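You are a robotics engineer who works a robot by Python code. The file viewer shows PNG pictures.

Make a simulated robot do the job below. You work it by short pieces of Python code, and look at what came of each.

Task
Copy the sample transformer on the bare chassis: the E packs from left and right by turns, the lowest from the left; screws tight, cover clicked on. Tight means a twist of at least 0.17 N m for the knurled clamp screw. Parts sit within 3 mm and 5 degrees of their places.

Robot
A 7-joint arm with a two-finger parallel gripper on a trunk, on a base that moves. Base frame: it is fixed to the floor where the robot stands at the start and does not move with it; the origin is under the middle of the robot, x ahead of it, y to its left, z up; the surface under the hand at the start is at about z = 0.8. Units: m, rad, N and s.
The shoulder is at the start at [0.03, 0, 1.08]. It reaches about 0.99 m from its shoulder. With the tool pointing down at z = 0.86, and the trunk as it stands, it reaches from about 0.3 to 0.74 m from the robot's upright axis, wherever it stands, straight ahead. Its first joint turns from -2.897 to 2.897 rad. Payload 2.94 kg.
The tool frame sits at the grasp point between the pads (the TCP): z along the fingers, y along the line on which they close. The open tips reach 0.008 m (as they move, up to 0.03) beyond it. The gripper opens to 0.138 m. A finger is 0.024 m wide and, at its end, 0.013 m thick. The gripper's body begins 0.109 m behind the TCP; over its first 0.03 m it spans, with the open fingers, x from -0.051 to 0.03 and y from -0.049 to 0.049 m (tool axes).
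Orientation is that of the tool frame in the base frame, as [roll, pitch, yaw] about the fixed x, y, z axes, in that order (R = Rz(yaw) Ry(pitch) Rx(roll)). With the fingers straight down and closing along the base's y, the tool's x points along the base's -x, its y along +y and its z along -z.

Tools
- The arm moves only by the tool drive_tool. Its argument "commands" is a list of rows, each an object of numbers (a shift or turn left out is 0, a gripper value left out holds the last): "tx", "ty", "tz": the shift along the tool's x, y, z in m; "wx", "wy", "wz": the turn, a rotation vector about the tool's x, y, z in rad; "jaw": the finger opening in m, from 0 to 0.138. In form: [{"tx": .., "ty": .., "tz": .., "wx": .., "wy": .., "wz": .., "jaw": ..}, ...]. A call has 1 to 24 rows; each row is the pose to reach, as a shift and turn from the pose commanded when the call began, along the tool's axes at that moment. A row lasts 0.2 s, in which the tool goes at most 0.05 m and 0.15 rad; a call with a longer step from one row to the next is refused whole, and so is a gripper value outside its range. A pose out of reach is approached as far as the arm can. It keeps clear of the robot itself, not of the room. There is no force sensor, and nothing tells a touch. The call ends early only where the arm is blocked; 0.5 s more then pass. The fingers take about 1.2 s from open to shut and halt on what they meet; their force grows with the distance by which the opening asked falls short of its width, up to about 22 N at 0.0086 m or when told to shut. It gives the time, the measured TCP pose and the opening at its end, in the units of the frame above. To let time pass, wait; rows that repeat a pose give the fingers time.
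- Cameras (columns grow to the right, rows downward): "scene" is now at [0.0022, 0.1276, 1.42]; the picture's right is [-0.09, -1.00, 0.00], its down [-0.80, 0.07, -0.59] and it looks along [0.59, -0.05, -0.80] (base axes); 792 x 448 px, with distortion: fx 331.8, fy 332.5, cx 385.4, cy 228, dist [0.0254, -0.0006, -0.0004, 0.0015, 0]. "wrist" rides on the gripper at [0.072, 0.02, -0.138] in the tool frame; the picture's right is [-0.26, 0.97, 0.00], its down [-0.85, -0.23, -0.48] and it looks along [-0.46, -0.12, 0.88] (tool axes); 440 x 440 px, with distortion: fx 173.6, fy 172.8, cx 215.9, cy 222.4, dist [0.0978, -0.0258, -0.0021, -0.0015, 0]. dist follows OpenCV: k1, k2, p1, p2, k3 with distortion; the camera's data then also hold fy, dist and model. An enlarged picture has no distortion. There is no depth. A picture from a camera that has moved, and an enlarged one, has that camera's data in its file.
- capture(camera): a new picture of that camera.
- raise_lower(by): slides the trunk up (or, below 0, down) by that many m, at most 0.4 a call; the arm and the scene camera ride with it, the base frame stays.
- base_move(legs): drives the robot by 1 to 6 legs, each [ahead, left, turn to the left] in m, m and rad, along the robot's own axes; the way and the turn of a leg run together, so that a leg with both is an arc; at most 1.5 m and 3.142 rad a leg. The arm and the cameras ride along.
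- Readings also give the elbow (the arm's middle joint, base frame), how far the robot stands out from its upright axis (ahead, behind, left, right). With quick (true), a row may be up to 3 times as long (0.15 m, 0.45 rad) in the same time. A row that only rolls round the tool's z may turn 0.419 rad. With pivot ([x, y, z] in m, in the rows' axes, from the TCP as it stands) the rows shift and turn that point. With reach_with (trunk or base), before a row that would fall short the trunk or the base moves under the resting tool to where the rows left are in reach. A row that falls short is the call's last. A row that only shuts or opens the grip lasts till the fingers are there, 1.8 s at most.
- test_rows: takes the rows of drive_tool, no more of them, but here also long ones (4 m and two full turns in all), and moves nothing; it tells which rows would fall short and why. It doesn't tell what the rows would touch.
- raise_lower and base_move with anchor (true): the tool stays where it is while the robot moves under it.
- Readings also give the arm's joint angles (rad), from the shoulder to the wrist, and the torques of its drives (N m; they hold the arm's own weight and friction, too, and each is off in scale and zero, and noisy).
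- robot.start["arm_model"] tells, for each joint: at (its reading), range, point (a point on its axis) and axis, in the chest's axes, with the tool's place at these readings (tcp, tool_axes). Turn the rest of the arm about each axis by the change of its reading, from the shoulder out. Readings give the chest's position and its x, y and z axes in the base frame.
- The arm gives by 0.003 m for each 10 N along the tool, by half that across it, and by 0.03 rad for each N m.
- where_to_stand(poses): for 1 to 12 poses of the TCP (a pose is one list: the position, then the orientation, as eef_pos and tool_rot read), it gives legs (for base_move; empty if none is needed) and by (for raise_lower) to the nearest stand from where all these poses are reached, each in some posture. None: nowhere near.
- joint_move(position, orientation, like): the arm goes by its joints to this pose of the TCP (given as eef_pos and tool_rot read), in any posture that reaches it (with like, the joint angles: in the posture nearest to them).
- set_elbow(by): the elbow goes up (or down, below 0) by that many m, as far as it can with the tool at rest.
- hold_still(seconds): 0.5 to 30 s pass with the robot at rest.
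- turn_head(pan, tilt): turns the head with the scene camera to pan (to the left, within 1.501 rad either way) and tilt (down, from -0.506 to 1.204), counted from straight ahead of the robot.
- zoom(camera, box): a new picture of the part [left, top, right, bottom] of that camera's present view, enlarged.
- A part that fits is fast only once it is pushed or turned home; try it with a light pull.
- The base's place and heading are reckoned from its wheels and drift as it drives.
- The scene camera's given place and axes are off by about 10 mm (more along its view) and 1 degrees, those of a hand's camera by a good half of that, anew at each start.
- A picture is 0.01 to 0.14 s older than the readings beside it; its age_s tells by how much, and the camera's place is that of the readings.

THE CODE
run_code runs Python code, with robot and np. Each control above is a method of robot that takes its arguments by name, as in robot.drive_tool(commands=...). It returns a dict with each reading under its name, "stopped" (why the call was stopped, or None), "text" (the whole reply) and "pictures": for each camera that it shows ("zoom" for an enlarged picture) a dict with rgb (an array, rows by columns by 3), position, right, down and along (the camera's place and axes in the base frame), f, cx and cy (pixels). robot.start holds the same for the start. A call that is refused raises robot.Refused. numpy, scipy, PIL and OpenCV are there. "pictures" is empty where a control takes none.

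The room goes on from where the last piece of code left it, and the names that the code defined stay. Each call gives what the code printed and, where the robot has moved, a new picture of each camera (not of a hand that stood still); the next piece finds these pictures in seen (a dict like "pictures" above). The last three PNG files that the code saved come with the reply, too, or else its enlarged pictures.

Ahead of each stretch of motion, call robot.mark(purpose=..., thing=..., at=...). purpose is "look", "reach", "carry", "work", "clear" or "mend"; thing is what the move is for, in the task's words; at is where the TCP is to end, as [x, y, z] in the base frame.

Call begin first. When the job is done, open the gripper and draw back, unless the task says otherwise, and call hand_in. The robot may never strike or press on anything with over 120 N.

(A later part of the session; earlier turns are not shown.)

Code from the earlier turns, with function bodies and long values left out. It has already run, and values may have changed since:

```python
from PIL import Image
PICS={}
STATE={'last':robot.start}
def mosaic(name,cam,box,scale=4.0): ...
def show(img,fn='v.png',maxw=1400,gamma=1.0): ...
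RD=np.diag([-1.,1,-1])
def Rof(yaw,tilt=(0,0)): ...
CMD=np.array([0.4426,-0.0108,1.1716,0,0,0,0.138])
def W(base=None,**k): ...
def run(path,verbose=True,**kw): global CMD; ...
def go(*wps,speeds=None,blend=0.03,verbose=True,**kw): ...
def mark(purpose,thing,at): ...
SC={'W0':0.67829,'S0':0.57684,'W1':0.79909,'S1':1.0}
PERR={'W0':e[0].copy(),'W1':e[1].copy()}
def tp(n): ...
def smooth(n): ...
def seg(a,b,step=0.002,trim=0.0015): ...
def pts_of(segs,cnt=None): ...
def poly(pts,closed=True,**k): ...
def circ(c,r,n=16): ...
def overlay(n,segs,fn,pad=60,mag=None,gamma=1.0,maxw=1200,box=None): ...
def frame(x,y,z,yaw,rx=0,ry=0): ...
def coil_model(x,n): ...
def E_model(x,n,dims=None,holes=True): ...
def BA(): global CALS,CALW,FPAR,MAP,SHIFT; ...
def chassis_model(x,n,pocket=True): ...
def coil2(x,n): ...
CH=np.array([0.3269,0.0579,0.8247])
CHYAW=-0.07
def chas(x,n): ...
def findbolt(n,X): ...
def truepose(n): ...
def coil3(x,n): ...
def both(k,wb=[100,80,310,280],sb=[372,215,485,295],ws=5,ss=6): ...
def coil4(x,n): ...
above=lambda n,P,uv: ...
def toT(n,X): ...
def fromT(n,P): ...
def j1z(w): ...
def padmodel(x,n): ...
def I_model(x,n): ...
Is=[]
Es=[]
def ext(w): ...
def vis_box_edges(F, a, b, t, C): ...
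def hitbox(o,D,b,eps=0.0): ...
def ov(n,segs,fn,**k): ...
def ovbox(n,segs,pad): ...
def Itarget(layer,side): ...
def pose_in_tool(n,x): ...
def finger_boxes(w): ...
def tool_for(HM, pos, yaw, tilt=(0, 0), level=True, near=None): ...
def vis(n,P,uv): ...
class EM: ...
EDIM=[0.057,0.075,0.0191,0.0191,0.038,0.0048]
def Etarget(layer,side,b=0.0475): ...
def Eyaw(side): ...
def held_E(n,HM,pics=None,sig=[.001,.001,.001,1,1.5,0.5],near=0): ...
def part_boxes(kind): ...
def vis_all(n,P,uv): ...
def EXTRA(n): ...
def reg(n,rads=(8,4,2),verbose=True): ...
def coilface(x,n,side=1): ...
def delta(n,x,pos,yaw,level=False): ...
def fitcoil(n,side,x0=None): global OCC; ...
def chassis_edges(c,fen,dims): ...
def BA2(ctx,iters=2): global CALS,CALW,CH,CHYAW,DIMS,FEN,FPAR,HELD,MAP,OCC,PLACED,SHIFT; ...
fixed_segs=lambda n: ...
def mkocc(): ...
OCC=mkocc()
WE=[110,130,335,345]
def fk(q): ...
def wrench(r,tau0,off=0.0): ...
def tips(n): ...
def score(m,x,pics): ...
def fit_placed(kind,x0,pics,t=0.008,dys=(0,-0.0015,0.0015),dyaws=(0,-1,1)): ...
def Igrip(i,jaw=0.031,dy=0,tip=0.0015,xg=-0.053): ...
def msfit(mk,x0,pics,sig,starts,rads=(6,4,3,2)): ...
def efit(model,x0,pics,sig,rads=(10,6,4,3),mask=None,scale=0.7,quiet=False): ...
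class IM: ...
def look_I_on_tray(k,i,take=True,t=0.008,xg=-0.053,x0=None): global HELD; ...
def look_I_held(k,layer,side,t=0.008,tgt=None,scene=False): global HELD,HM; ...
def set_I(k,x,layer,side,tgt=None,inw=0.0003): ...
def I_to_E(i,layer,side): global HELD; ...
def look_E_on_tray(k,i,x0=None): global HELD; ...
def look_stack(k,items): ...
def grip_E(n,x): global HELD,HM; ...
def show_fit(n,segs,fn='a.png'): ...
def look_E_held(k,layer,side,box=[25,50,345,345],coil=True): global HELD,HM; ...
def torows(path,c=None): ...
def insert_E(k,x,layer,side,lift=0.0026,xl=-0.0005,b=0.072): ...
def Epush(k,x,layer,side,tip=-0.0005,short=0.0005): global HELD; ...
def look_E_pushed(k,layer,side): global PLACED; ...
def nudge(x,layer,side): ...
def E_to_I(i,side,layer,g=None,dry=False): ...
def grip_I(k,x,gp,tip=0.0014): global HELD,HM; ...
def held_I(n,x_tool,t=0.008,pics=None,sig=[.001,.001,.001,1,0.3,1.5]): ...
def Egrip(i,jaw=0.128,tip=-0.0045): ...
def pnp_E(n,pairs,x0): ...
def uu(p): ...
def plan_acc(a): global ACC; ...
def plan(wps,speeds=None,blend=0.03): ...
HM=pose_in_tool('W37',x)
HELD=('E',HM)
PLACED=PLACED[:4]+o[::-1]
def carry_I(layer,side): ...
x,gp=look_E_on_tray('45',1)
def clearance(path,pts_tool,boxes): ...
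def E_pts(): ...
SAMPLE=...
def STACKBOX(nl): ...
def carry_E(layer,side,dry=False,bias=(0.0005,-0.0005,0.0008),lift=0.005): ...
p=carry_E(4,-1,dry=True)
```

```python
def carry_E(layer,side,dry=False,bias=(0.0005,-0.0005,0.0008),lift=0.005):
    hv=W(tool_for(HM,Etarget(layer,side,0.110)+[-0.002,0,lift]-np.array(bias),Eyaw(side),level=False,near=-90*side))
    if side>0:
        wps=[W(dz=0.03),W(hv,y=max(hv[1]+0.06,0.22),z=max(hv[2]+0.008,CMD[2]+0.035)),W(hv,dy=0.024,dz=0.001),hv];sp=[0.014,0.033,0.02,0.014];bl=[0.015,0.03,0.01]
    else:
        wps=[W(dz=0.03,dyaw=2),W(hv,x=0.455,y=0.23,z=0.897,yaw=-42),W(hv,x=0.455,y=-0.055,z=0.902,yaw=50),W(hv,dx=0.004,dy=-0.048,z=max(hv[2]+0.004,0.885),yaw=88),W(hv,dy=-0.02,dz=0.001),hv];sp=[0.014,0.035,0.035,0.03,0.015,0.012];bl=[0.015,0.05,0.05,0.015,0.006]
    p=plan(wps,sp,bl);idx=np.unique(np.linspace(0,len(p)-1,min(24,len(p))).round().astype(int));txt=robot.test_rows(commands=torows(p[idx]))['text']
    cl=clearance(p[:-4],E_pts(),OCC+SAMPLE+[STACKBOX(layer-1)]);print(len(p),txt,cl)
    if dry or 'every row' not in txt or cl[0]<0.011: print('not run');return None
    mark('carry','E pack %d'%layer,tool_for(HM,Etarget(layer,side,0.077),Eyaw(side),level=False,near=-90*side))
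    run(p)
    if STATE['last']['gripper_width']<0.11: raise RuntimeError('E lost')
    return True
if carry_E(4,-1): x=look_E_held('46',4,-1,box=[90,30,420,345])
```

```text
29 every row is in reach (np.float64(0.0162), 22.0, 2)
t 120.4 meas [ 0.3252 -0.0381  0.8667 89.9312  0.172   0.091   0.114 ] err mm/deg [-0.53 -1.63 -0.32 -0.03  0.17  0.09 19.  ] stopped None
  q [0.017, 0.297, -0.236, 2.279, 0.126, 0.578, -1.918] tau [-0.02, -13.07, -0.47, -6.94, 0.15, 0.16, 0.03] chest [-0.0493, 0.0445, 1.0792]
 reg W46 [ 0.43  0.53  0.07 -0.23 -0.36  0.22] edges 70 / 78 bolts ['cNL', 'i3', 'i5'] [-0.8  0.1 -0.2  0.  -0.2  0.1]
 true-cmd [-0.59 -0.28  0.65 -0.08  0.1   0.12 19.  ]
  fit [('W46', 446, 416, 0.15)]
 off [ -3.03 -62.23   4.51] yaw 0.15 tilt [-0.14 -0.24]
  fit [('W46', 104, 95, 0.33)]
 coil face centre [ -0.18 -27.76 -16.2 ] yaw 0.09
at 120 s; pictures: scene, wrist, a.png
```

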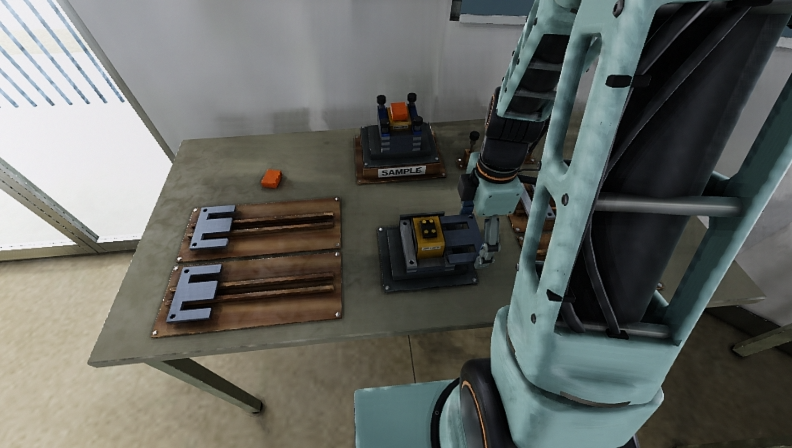

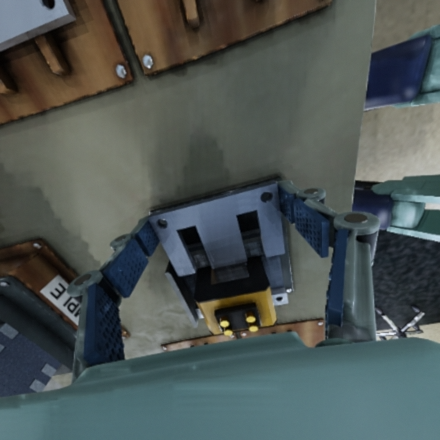

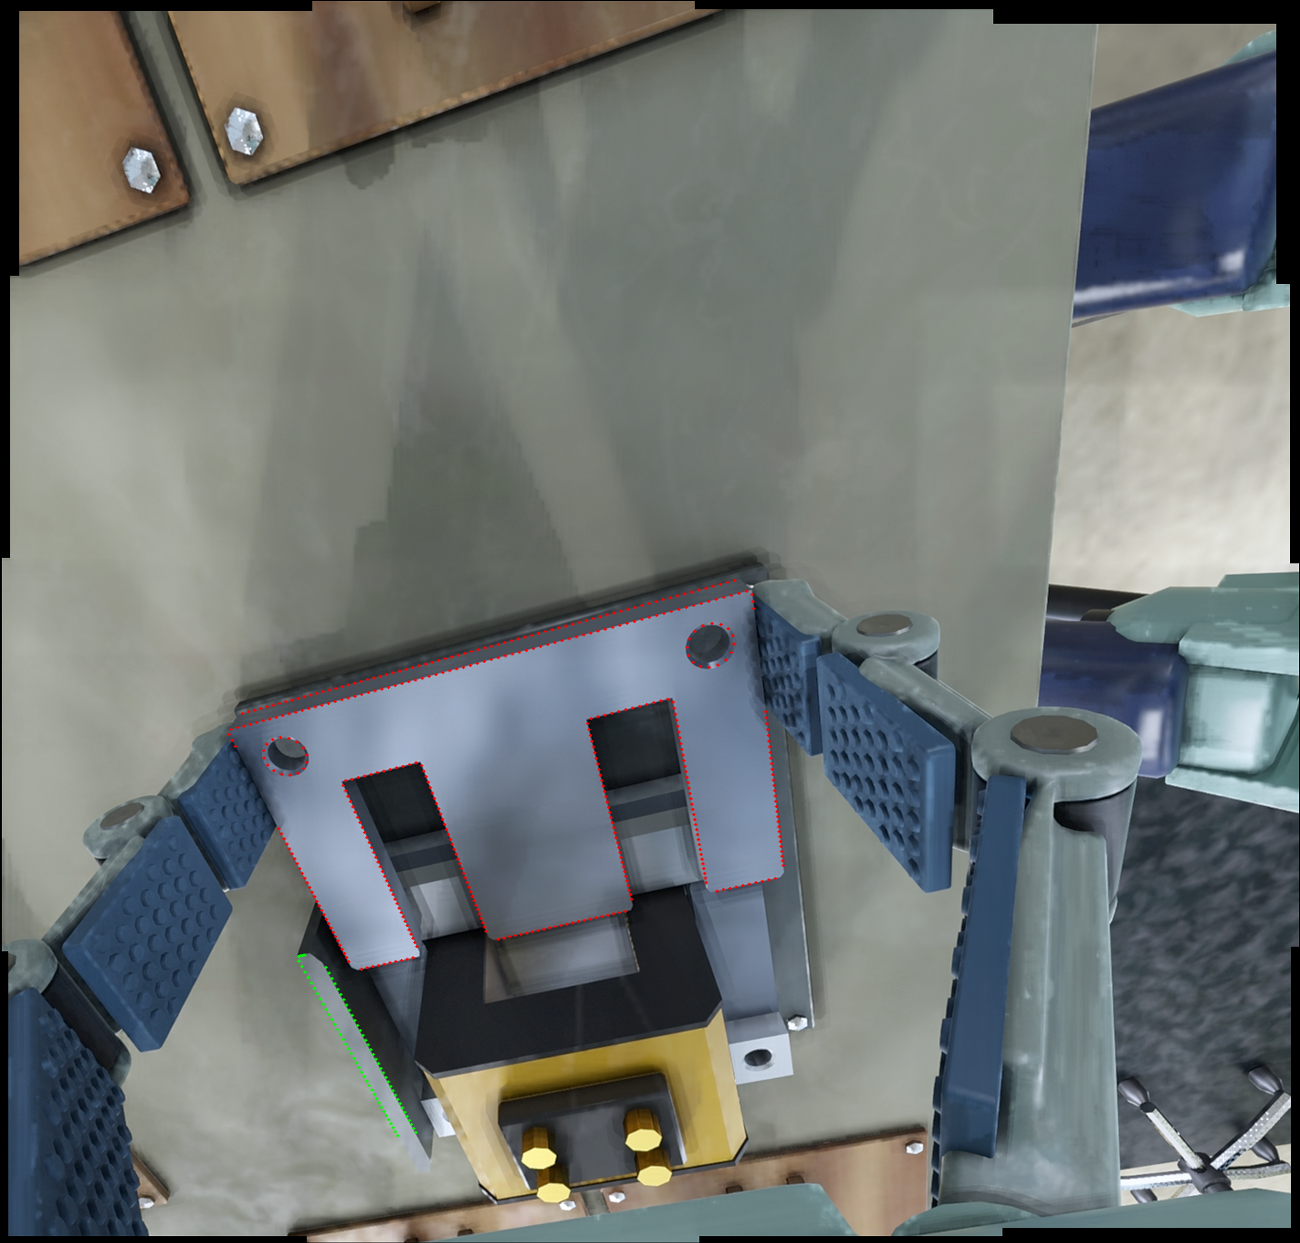

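```python
insert_E('46',x,4,-1,xl=-0.0003,b=0.0772)
x=look_E_held('47',4,-1,box=WE)
```

```text
t 121.8 meas [ 0.3284 -0.0056  0.8619 89.989   0.2292  0.3204  0.114 ] err mm/deg [-0.48 -1.67 -0.39  0.18  0.23  0.32 19.  ] stopped None
  q [-0.049, 0.305, -0.211, 2.285, 0.122, 0.567, -1.827] tau [-0.73, -12.27, -0.19, -6.93, 0.11, -0.16, 0.13] chest [-0.0494, 0.0444, 1.0793]
 reg W47 [ 0.05 -0.07  0.34  0.24 -0.22  0.11] edges 125 / 150 bolts ['cFR', 'cNR'] [ 0.6  0.1 -0.3  0.2]
 true-cmd [ 0.05 -1.54  0.89  0.11  0.23  0.3  19.  ]
  fit [('W47', 363, 340, 0.1)]
 off [  0.66 -30.94  -0.14] yaw 0.12 tilt [ 0.12 -0.09]
  fit [('W47', 103, 86, 0.36)]
 coil face centre [  0.01 -27.57 -16.2 ] yaw 0.3
at 122 s; pictures: scene, wrist, a.png
```

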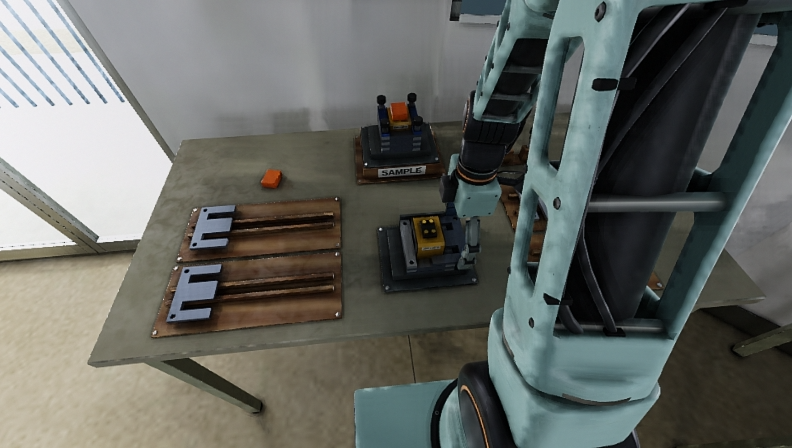

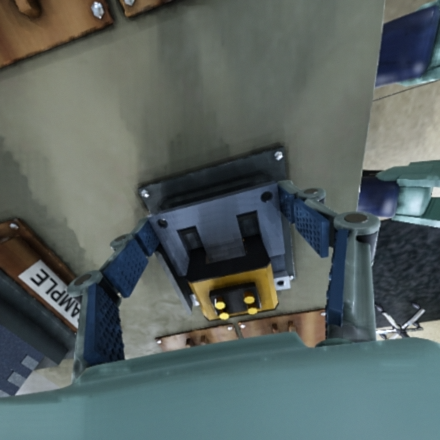

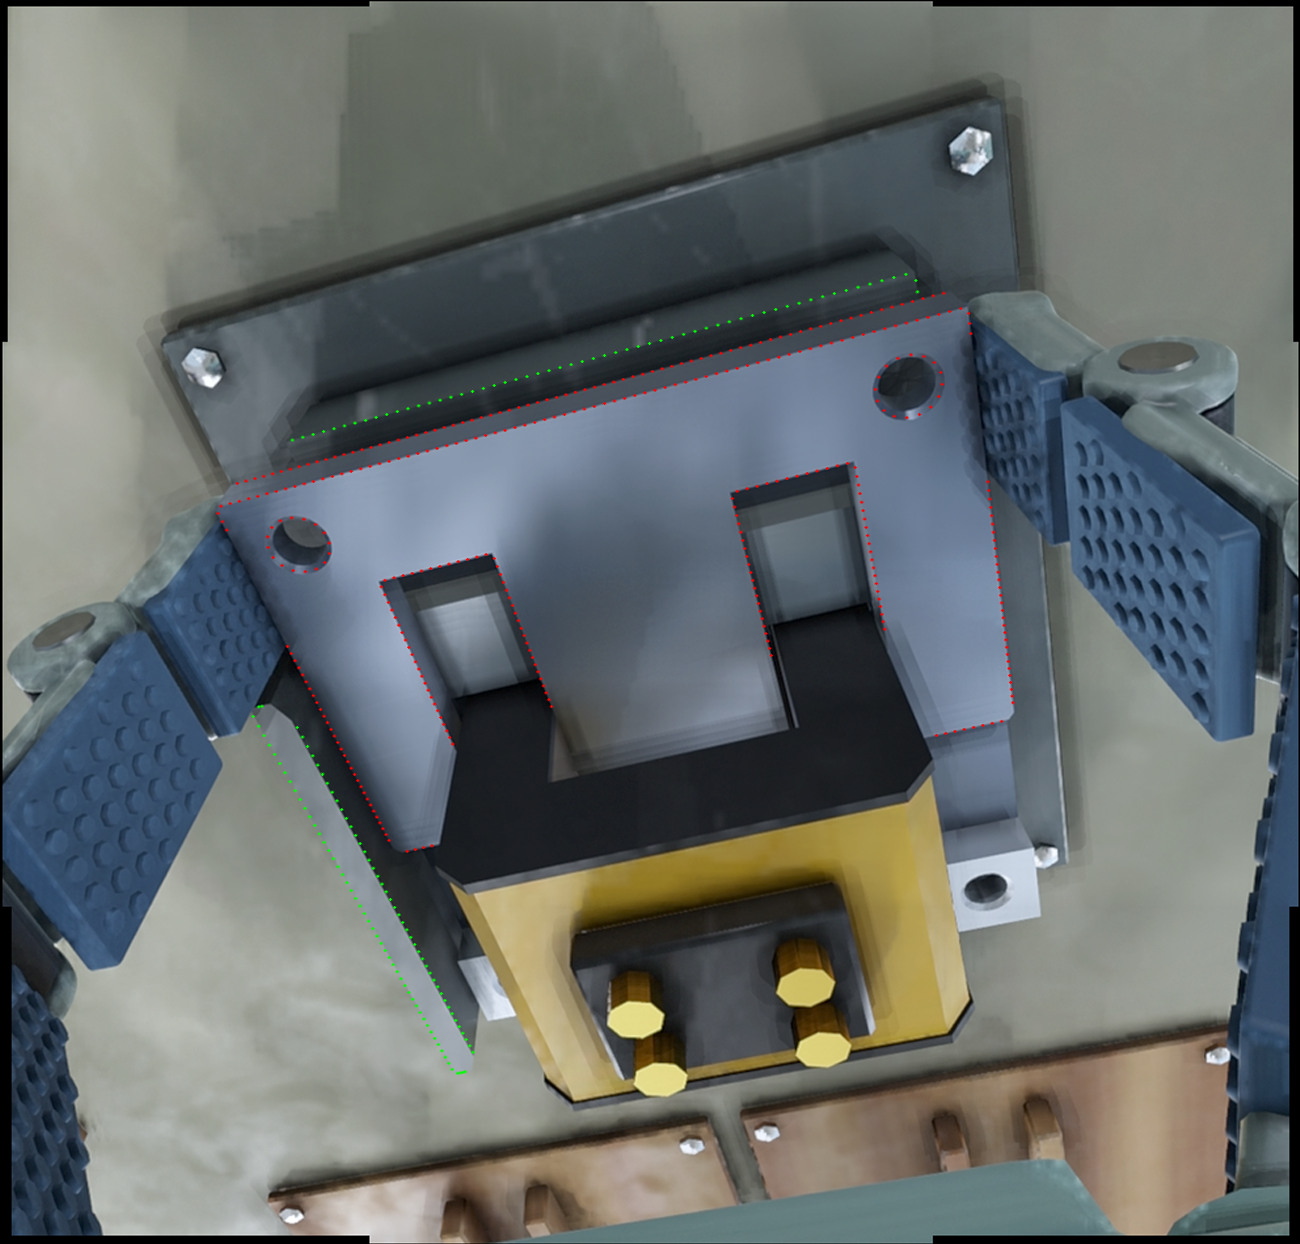

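```python
def Epush(k,x,layer,side,tip=-0.004,short=0.0005):
    global HELD
    bias=np.array([0.0003,0.0003,0.0003,-0.1,0,0,0]) if side<0 else np.array([0.0005,0.0004,0.0006,0.12,0,0,0])
    c0=CMD.copy();zp=CH[2]+0.008*(layer-1)+tip+ext(0.064)-bias[2]
    yb=x[1]-bias[1];yend=CH[1]+side*(0.0475+short+0.0119)-bias[1]
    pe=W(c0,x=CH[0]+0.0004-bias[0],y=yend,z=zp,yaw=(CHYAW-90*side)-bias[3],jaw=0.064)
    mark('work','E pack %d'%layer,pe)
    run([W(jaw=0.122)],verbose=False);HELD=None
    go(W(pe,y=yb+side*0.018,jaw=0.122),speeds=0.015,verbose=False)
    run([W(jaw=0.064)],verbose=False)
    go(W(pe,dy=side*0.003),pe,speeds=[0.008,0.003],blend=0.001)
Epush('47',x,4,-1,short=0.0003)
x=look_E_pushed('48',4,-1)
```

```text
t 126.4 meas [ 0.3289 -0.0027  0.8741 89.9881  0.1145 -0.2059  0.0646] err mm/deg [ 0.58 -0.34  0.9  -0.07  0.11 -0.21  0.6 ] stopped None
  q [-0.098, 0.274, -0.255, 2.288, 0.126, 0.588, -1.824] tau [-0.68, -10.53, 0.04, -5.63, 0.3, 0.07, -0.01] chest [-0.0496, 0.0445, 1.0794]
 reg W48 [-0.38  0.08 -0.07  0.16 -0.04 -0.13] edges 82 / 108 bolts ['cFR', 'cNR'] [ 0.2 -0.  -0.3  0.2]
 true-cmd [ 0.22 -0.23  1.13 -0.11  0.12 -0.16  0.6 ]
  score 124 of 136
 off [ 0.03 -0.75  0.  ] yaw -0.03 back in tool [-0.0119  0.0003  0.0173]
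 tips [array([-31.9, -49.6,  20.8]), array([ 32.7, -49.7,  21. ])]
at 126 s; pictures: scene, wrist, a.png
```

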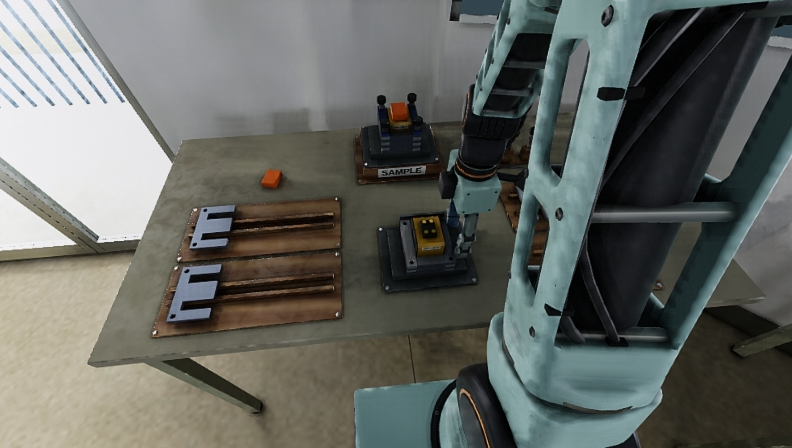

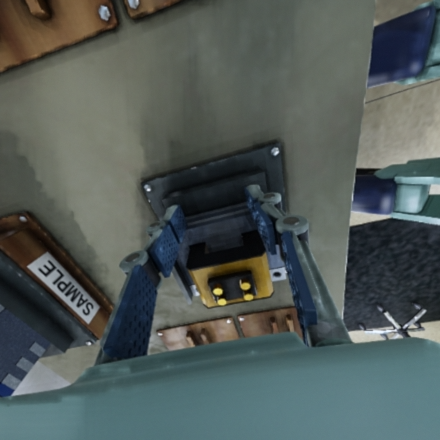

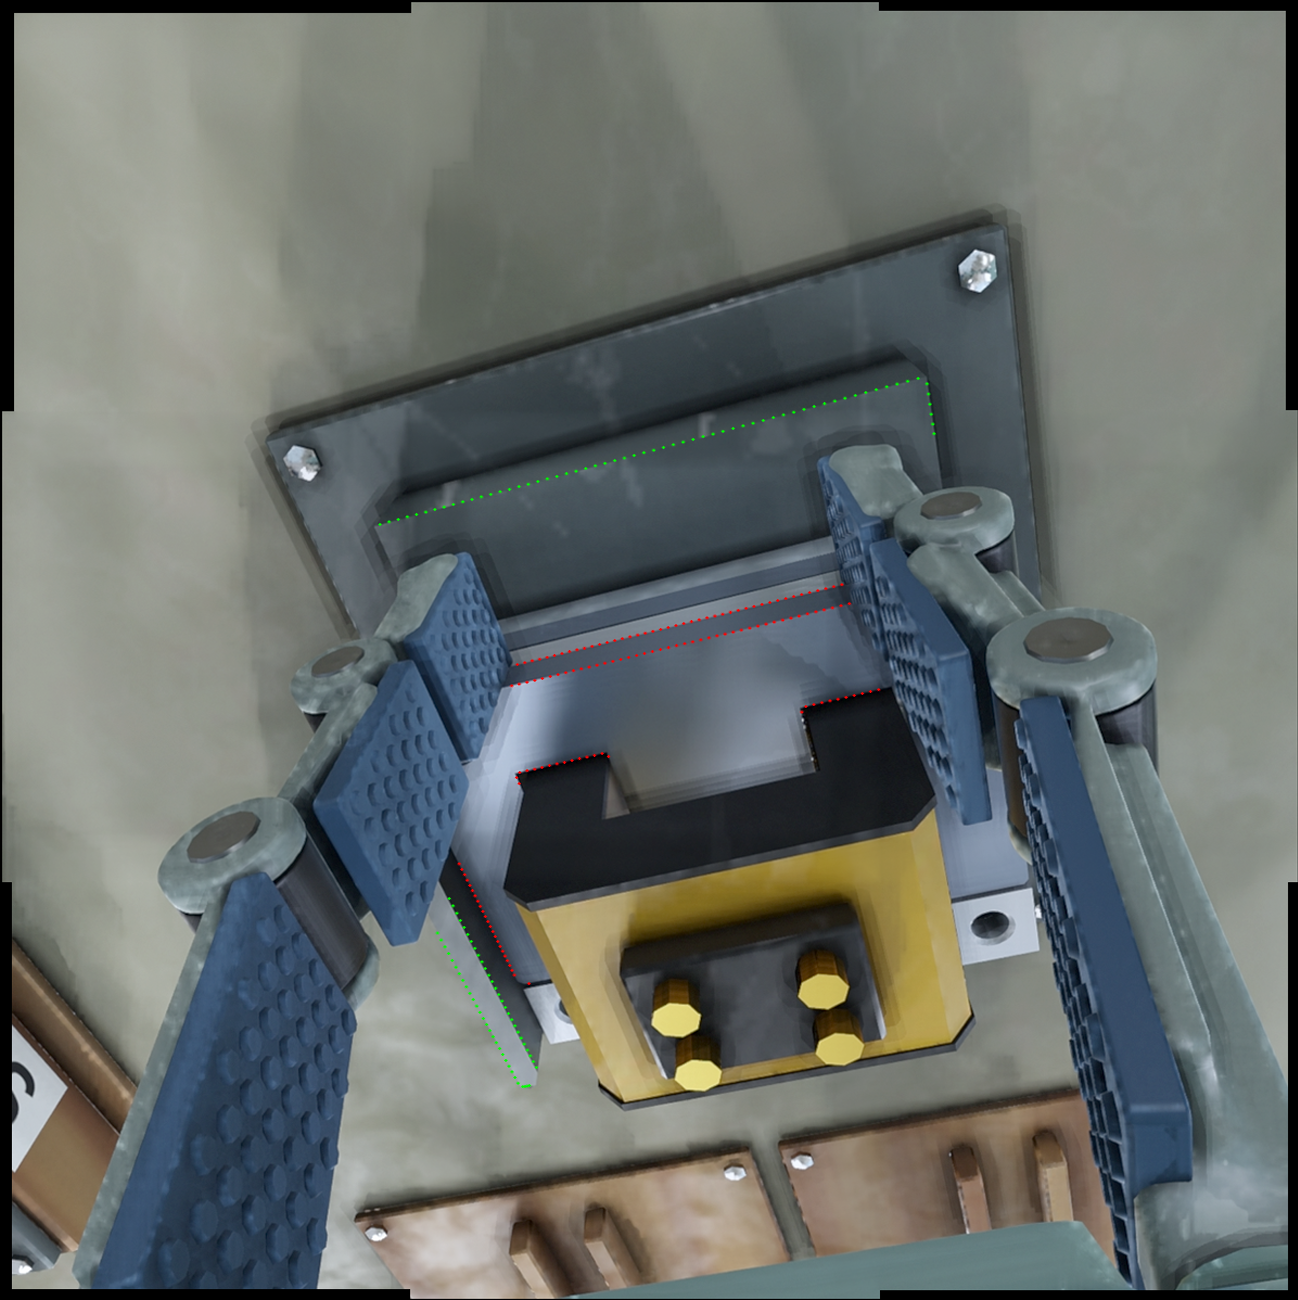

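```python
x=nudge(x,4,-1);PLACED.append(('E',x));LAYERS=4
BI=np.array([0.0,-0.0008,0.0015,0,0,0,0])
g=W(Igrip(4,jaw=0.0245),dz=0.010)
E_to_I(4,-1,5,g=g,dry=True)
E_to_I(4,-1,5,g=g)
x,gp=look_I_on_tray('49',4)
o=look_stack('49',[('E',4,-1),('I',4,1)])
```

```text
16 rows: every row is in reach
t 130.5 meas [ 0.3859 -0.1983  0.8579 -0.0342  0.1487  0.1718  0.0242] err mm/deg [ 0.94 -1.69  1.63 -0.02  0.15  0.17 -0.3 ] stopped None
  q [0.094, 0.616, -0.565, 1.876, 0.454, 0.782, -0.909] tau [-0.46, -16.47, -2.93, -6.16, 0.06, 0.03, 0.01] chest [-0.0495, 0.0445, 1.0793]
 reg W49 [-0.33 -0.36 -0.17 -0.07  0.04  0.09] edges 0 / 0 bolts ['i3', 'i5'] [ 0.  -0.4 -0.3  0.2]
 true-cmd [ 0.56 -1.22  1.82  0.04  0.05  0.22 -0.3 ]
  fit [('W49', 163, 149, 0.11)]
 grip point in tool mm [ 0.34  0.22 41.02] tips above underside 11.82 yaw -0.09 vs map [ 0.06 -0.21  0.03]
 reg S49 [ 0.13  0.07  0.05  0.06  0.04 -0.12] edges 230 / 250 bolts ['cFL', 'cFR', 'cNL', 'cNR'] [ 0.1  0.1 -0.1  0.4  0.1  0.1  0.   0.5]
  score 135 of 232
  E 4 [0.19 0.91 0.  ] 179.91
  score 220 of 248
  I 4 [-0.07 -0.07  0.  ] -0.0
at 131 s; pictures: scene, wrist, a.png, b.png
```

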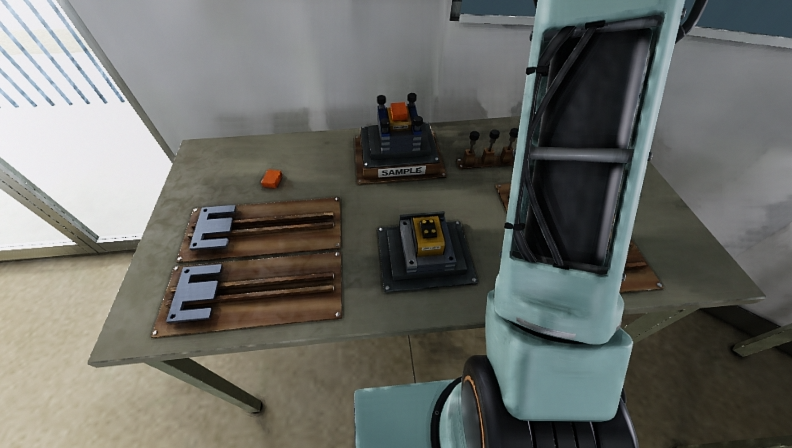

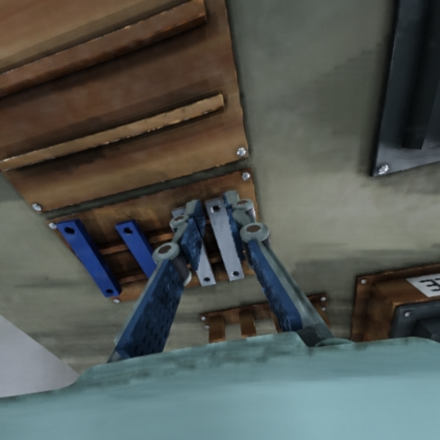

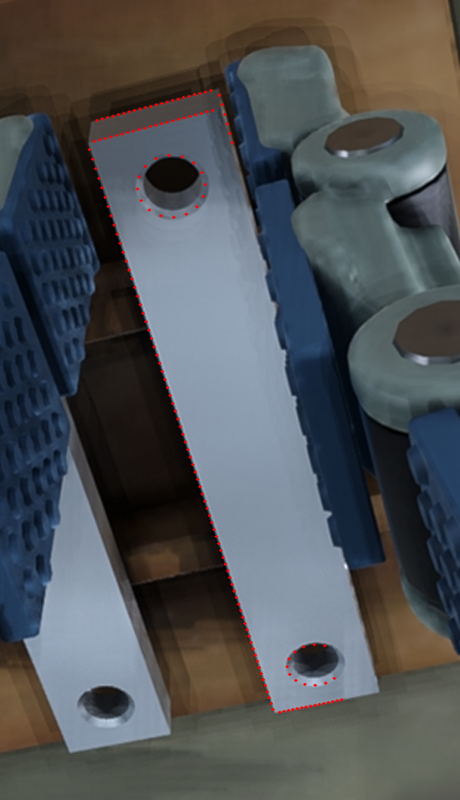

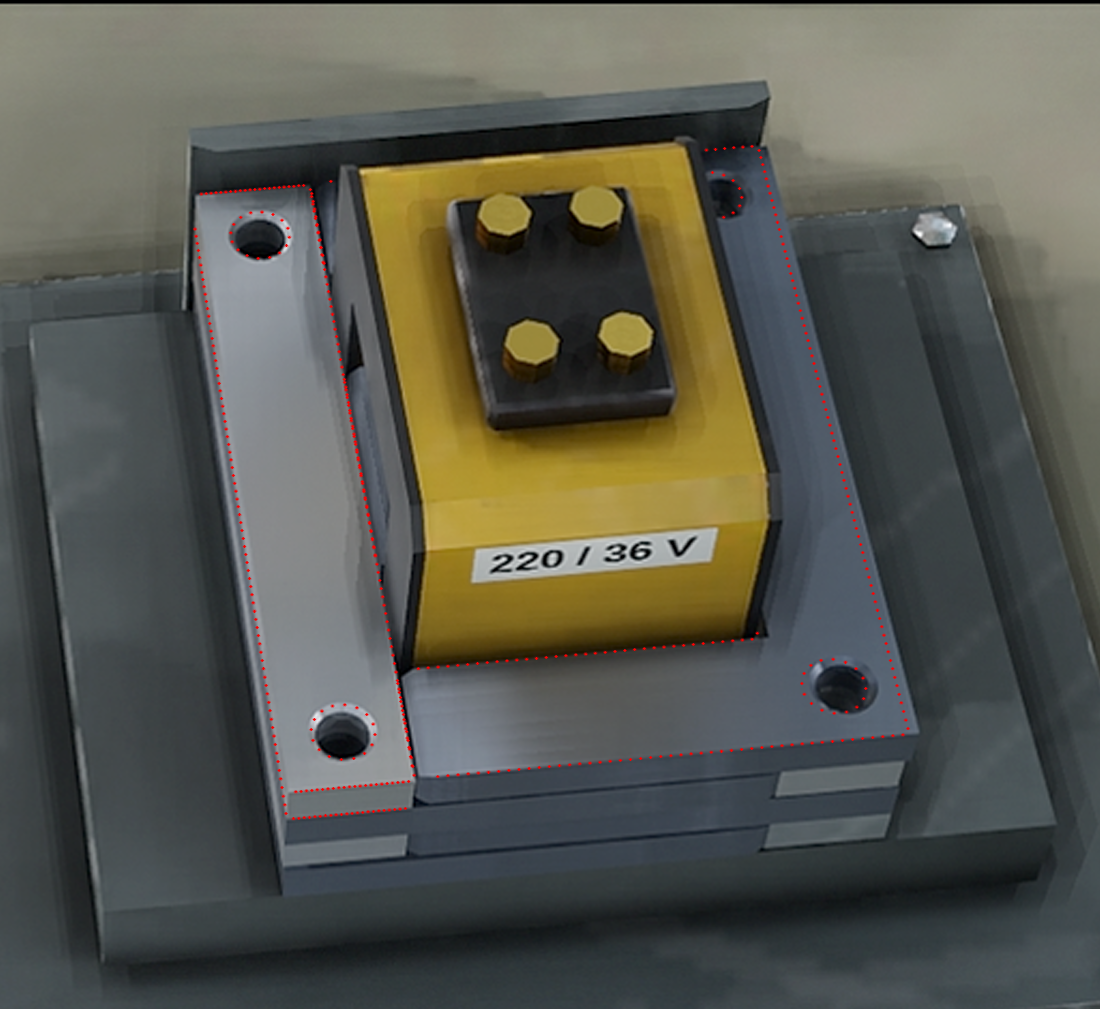

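```python
EDIM[1]=0.0752
xe,m=fit_placed('E',[*Etarget(4,-1),Eyaw(-1),0,0],['S49'],dys=(0,-0.0007,-0.0014),dyaws=(0,));print(np.round((xe[:3]-Etarget(4,-1))*1e3,2),xe[3])
PLACED=PLACED[:6]+[o[1],('E',xe)]
T,R=tp('W49');d=R@np.array([gp[0],gp[1],gp[2]-ext(0.019)-0.0012])
go(W(dx=d[0],dy=d[1]+0.0002,dz=d[2]),speeds=0.005)
x,gp=look_I_on_tray('50',4)
```

```text
score 165 of 210
[ 0.28 -0.57  0.  ] 180.00003543381033
t 131.5 meas [ 0.3844 -0.1971  0.8447 -0.034   0.0341  0.1719  0.0242] err mm/deg [-0.17 -0.92 -0.95 -0.02  0.03  0.17 -0.3 ] stopped None
  q [0.103, 0.634, -0.552, 1.887, 0.468, 0.754, -0.92] tau [-0.33, -15.81, -2.83, -6.61, 0.1, 0.17, 0.05] chest [-0.0495, 0.0445, 1.0793]
 reg W50 [-0.42  0.38 -0.05  0.04  0.05  0.01] edges 0 / 0 bolts ['i3', 'i5'] [ 0.  -0.1  0.1 -0.2]
 true-cmd [-0.   -0.37  0.23  0.06  0.04  0.18 -0.3 ]
  fit [('W50', 177, 161, 0.12)]
 grip point in tool mm [-0.61 -1.05 29.38] tips above underside 0.19 yaw -0.14 vs map [ 0.13 -0.25 -0.55]
at 132 s; pictures: scene, wrist, a.png
```

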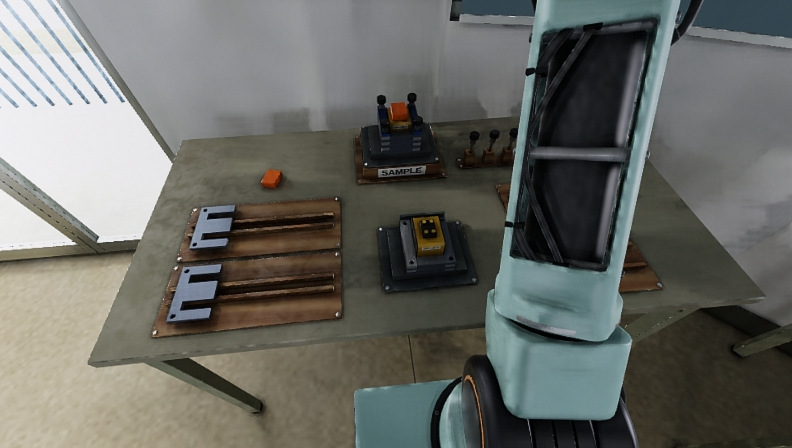

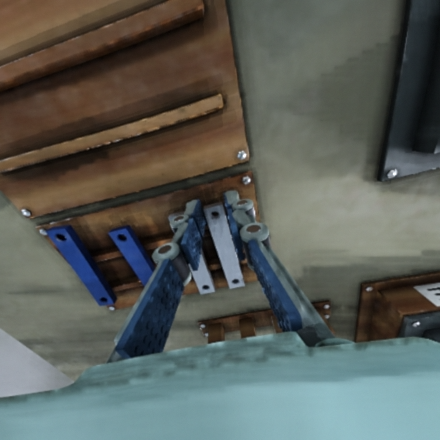

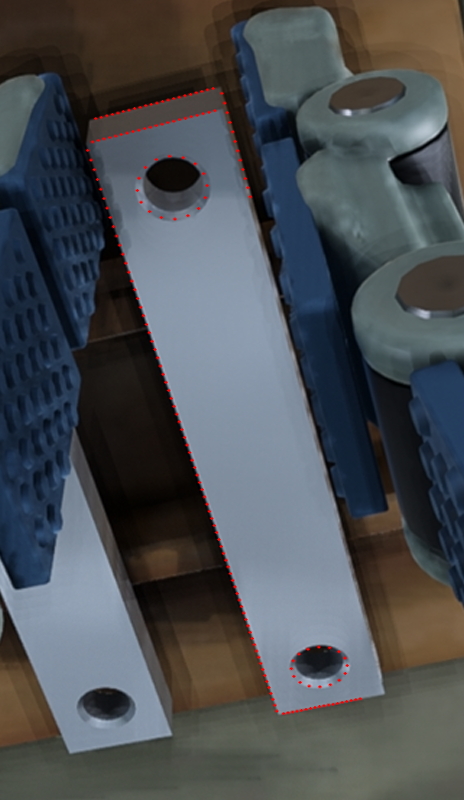

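```python
def grip_I(k,x,gp,tip=0.0014,jaw=0.025):
    global HM,HELD
    T,R=tp('W'+k);d=R@np.array([gp[0],gp[1],gp[2]-ext(0.019)-tip])
    if np.abs(d).max()>0.0007: go(W(dx=d[0],dy=d[1],dz=d[2],jaw=jaw),verbose=False)
    else: d=np.zeros(3)
    run([W(jaw=0.005)])
    HM=pose_in_tool('W'+k,x);HM[:3,3]-=R.T@d;HM[1,3]=0;HM[:3,:3]=RD;HELD=('I',HM)
grip_I('50',x,gp,tip=0.0013,jaw=CMD[6])
carry_I(5,-1)
WIP=[130,110,375,320]
x=look_I_held('51',5,-1);print(HM[:3,3])
```

```text
t 132.6 meas [ 0.3841 -0.1972  0.8467 -0.0342  0.1487  0.1718  0.0195] err mm/deg [-1.08  0.03 -0.06 -0.02  0.15  0.17 14.5 ] stopped None
  q [0.105, 0.635, -0.552, 1.881, 0.466, 0.759, -0.918] tau [-0.38, -16.51, -2.83, -6.22, 0.07, 0.1, 0.04] chest [-0.0495, 0.0445, 1.0793]
t 135.2 meas [ 0.2731  0.0167  0.8907  0.0341 -0.0914  0.1718  0.0041] err mm/deg [ 0.86  1.03 -0.67  0.07 -0.09  0.17 -0.9 ] stopped None
  q [-0.469, 0.12, -0.586, 2.449, 0.117, 0.599, -0.211] tau [-0.09, -6.7, -0.23, -6.33, 0.12, 0.14, 0.03] chest [-0.0496, 0.0446, 1.0793]
 reg W51 [-0.34 -0.31  0.29 -0.01  0.47 -0.17] edges 136 / 141 bolts ['cFL', 'cNL', 'cNR'] [-0.1 -0.3  0.5 -1.1 -0.6 -0.4]
 true-cmd [ 0.53  0.75  0.07  0.07 -0.12  0.23 -0.9 ]
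  fit [('W51', 0, 0, None)]
 off [-2.56 -3.23  3.85] yaw 0.07 tilt [-0.12  0.23]
[-0.053  -0.      0.0223]
at 135 s; pictures: scene, wrist, a.png
```

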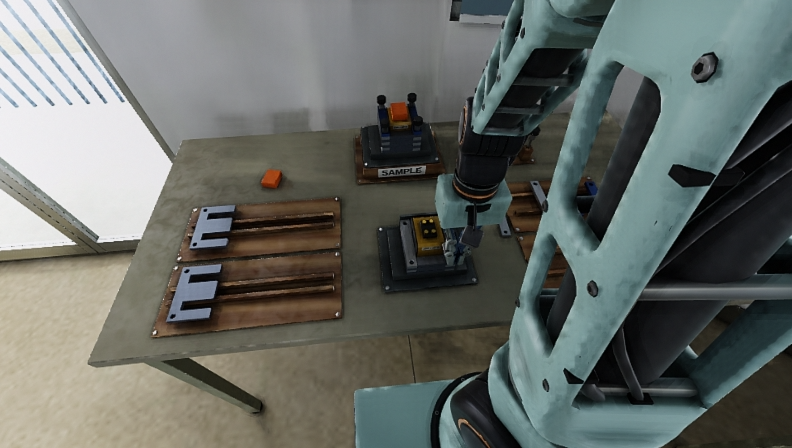

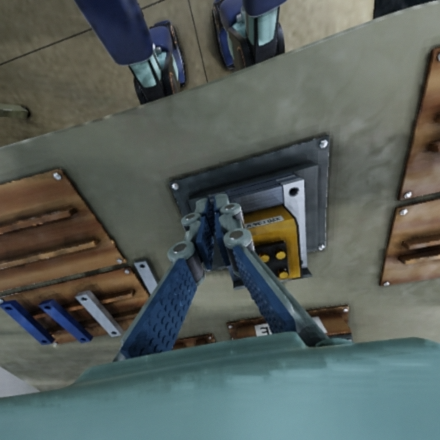

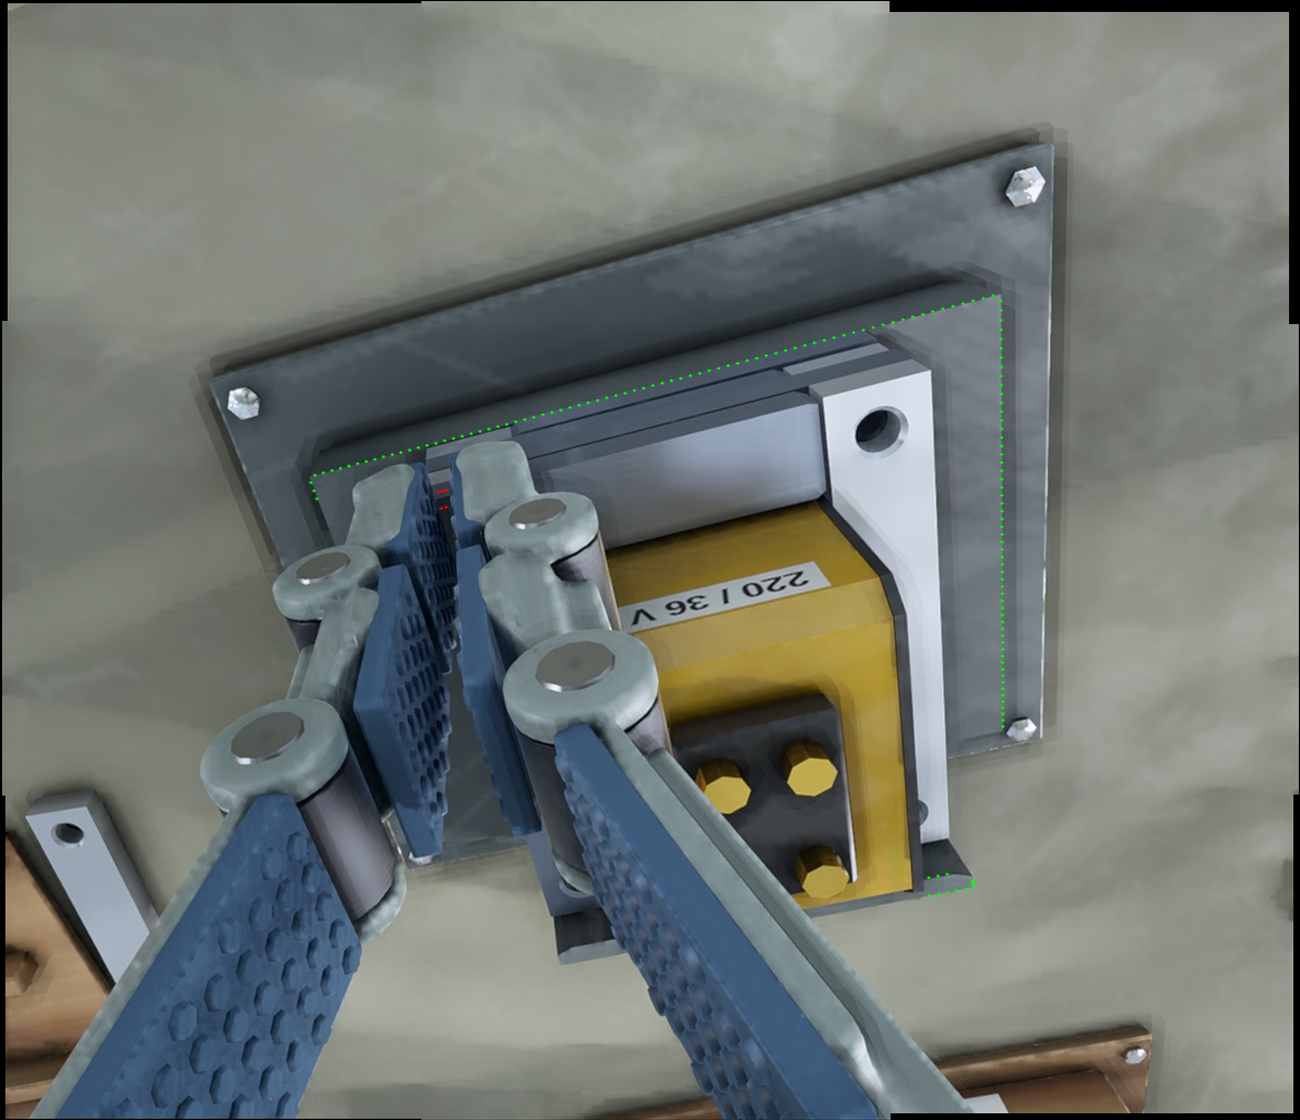

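```python
HELD=None
mosaic('W52','wrist',[0,230,200,350],5);PERR['W52']=PERR['W51'].copy()
mosaic('S52','scene',[470,165,610,260],6);reg('S52')
SC['W52']=show('W52','a.png');SC['S52']=show('S52','b.png');print(SC['W52'],SC['S52'])
```

```text
reg S52 [ 0.01 -0.07 -0.01 -0.07  0.02  0.2 ] edges 0 / 0 bolts ['i2', 'i3', 'i5'] [-0.2 -0.1  0.1 -0.1  0.1  0.2]
1 1
at 135 s; pictures: a.png, b.png
```

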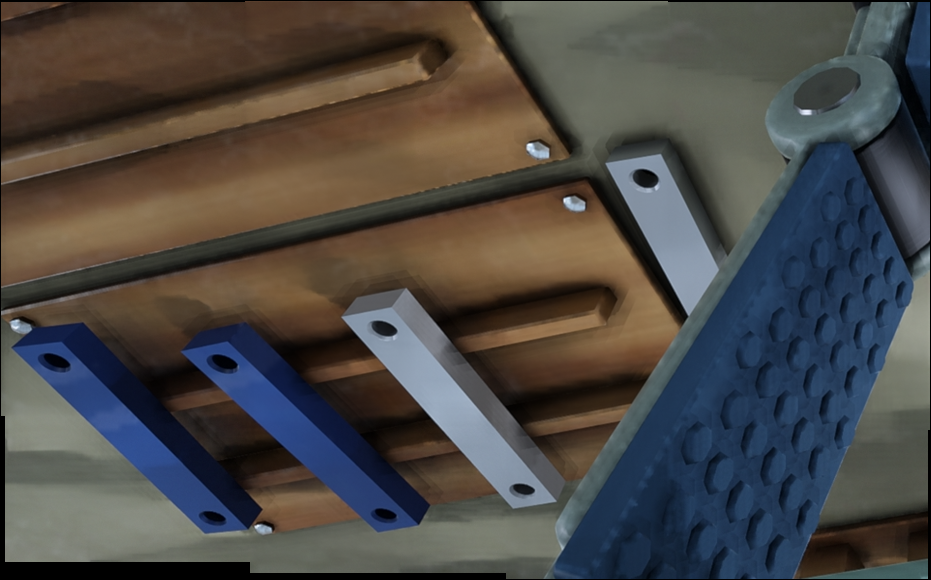

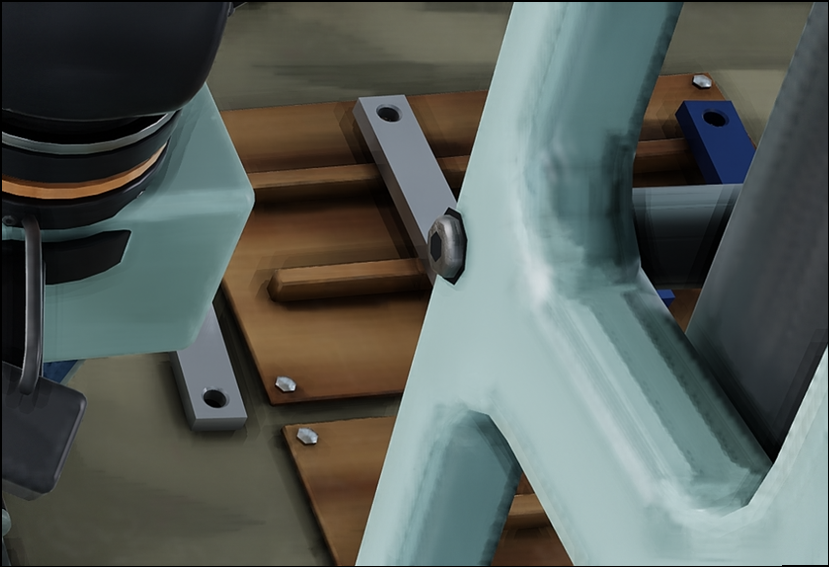

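```python
print('Is',np.round(np.array(Is),4));print('Es',np.round(np.array(Es),4));print('PLACED',[(k,np.round(v,4)) for k,v in PLACED]);print(OCC if len(str(OCC))<1500 else str(OCC)[:1500]);print(SAMPLE);print(list(PICS.keys()))
```

```text
Is [[ 0.2781 -0.1974  0.825  -0.0166  0.      0.    ]
 [ 0.278  -0.2473  0.8251 -0.0265  0.      0.    ]
 [ 0.278  -0.2974  0.8251 -0.0206  0.      0.    ]
 [ 0.2779 -0.3474  0.8251 -0.0205  0.      0.    ]
 [ 0.438  -0.1974  0.825  -0.011   0.      0.    ]
 [ 0.4378 -0.2347  0.8251 -1.2275  0.      0.    ]
 [ 0.4378 -0.2973  0.8252  0.0102  0.      0.    ]
 [ 0.4213 -0.3586  0.8252 -6.6557  0.      0.    ]]
Es [[ 0.4383  0.3451  0.8249 -0.0516  0.      0.    ]
 [ 0.4384  0.4501  0.8248 -0.0615  0.      0.    ]
 [ 0.4387  0.5552  0.8244 -0.0638  0.      0.    ]
 [ 0.2924  0.3483  0.8249  0.025   0.      0.    ]
 [ 0.2913  0.396   0.8261  9.6754  0.      0.    ]
 [ 0.2789  0.5557  0.8241 -0.0517  0.      0.    ]]
PLACED [('I', array([ 0.3288,  0.0193,  0.833 , -0.026 ,  0.    ,  0.    ])), ('E', array([ 0.328 ,  0.1053,  0.833 , -0.0637,  0.    ,  0.    ])), ('I', array([ 0.3289,  0.0962,  0.841 , -0.193 ,  0.    ,  0.    ])), ('E', array([  0.3285,   0.0098,   0.841 , 179.8544,   0.    ,   0.    ])), ('I', array([ 0.3288,  0.0194,  0.849 , -0.0856,  0.    ,  0.    ])), ('E', array([ 0.3281,  0.105 ,  0.849 , -0.0041,  0.    ,  0.    ])), ('I', array([ 0.3281,  0.0956,  0.857 , -0.0018,  0.    ,  0.    ])), ('E', array([  0.3285,   0.0096,   0.857 , 180.    ,   0.    ,   0.    ]))]
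[([np.float64(0.2910172220052936), np.float64(0.36481722200529365)], [np.float64(0.029636350797376938), np.float64(0.08563635079737694)], [0.8, np.float64(0.8930372198289833)]), ([np.float64(0.3062172220052936), np.float64(0.35021722200529365)], [np.float64(0.04263635079737694), np.float64(0.07263635079737693)], [0.8, np.float64(0.9040372198289833)]), ([np.float64(0.3862172220052936), np.float64(0.39071722200529363)], [np.float64(0.010636350797376938), np.float64(0.10463635079737693)], [0.8, np.float64(0.8655372198289834)])]
[([0.55, 0.745], [-0.04, 0.195], [0.8, 0.81]), ([0.565, 0.73], [-0.02, 0.175], [0.8, 0.868]), ([0.585, 0.71], [0.025, 0.13], [0.8, 0.955])]
['s0', 'w0', 's_ch', 'w_ch', 's_sam', 'w_sam', 's_samw', 's_coil', 's_E', 's_I', 'w_I', 's_coil2', 's_cov', 's_scr', 'w_scr', 'w_E', 's_fing', 'w_fL', 'w_fR', 'W0', 'S0', 'W1', 'S1', 'W2', 'W3', 'S3', 'W4', 'S4', 'W5', 'S5', 'W6', 'W7', 'W8', 'W9', 'S9', 'W10', 'S10', 'W11', 'S11', 'W12', 'W13', 'S13', 'W14', 'W15', 'W16', 'W17', 'S17', 'tip', 'tip2', 'W18', 'W19', 'W20', 'W21', 'S21', 'W22', 'W23', 'W24', 'W25', 'S25', 'W26', 'W27', 'W28', 'W29', 'S29', 'W30', 'W31', 'W32', 'S32', 'W33', 'f1', 'f2', 'W34', 'S34', 'W35', 'W36', 'W37', 'W38', 'W39', 'W40', 'W41', 'W42', 'S42', 'W43', 'W44', 'W45', 'S45', 'W46', 'W47', 'W48', 'W49', 'S49', 'W50', 'W51', 'W52', 'S52']
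at 135 s; pictures: none, as the robot has not moved
```

```python
r=robot.capture(camera='scene');Image.fromarray(r['pictures']['scene']['rgb']).resize((1584,896),Image.BICUBIC).save('a.png')
r=robot.capture(camera='wrist');Image.fromarray(r['pictures']['wrist']['rgb']).resize((880,880),Image.BICUBIC).save('b.png')
```

```text
at 135 s; pictures: a.png, b.png
```

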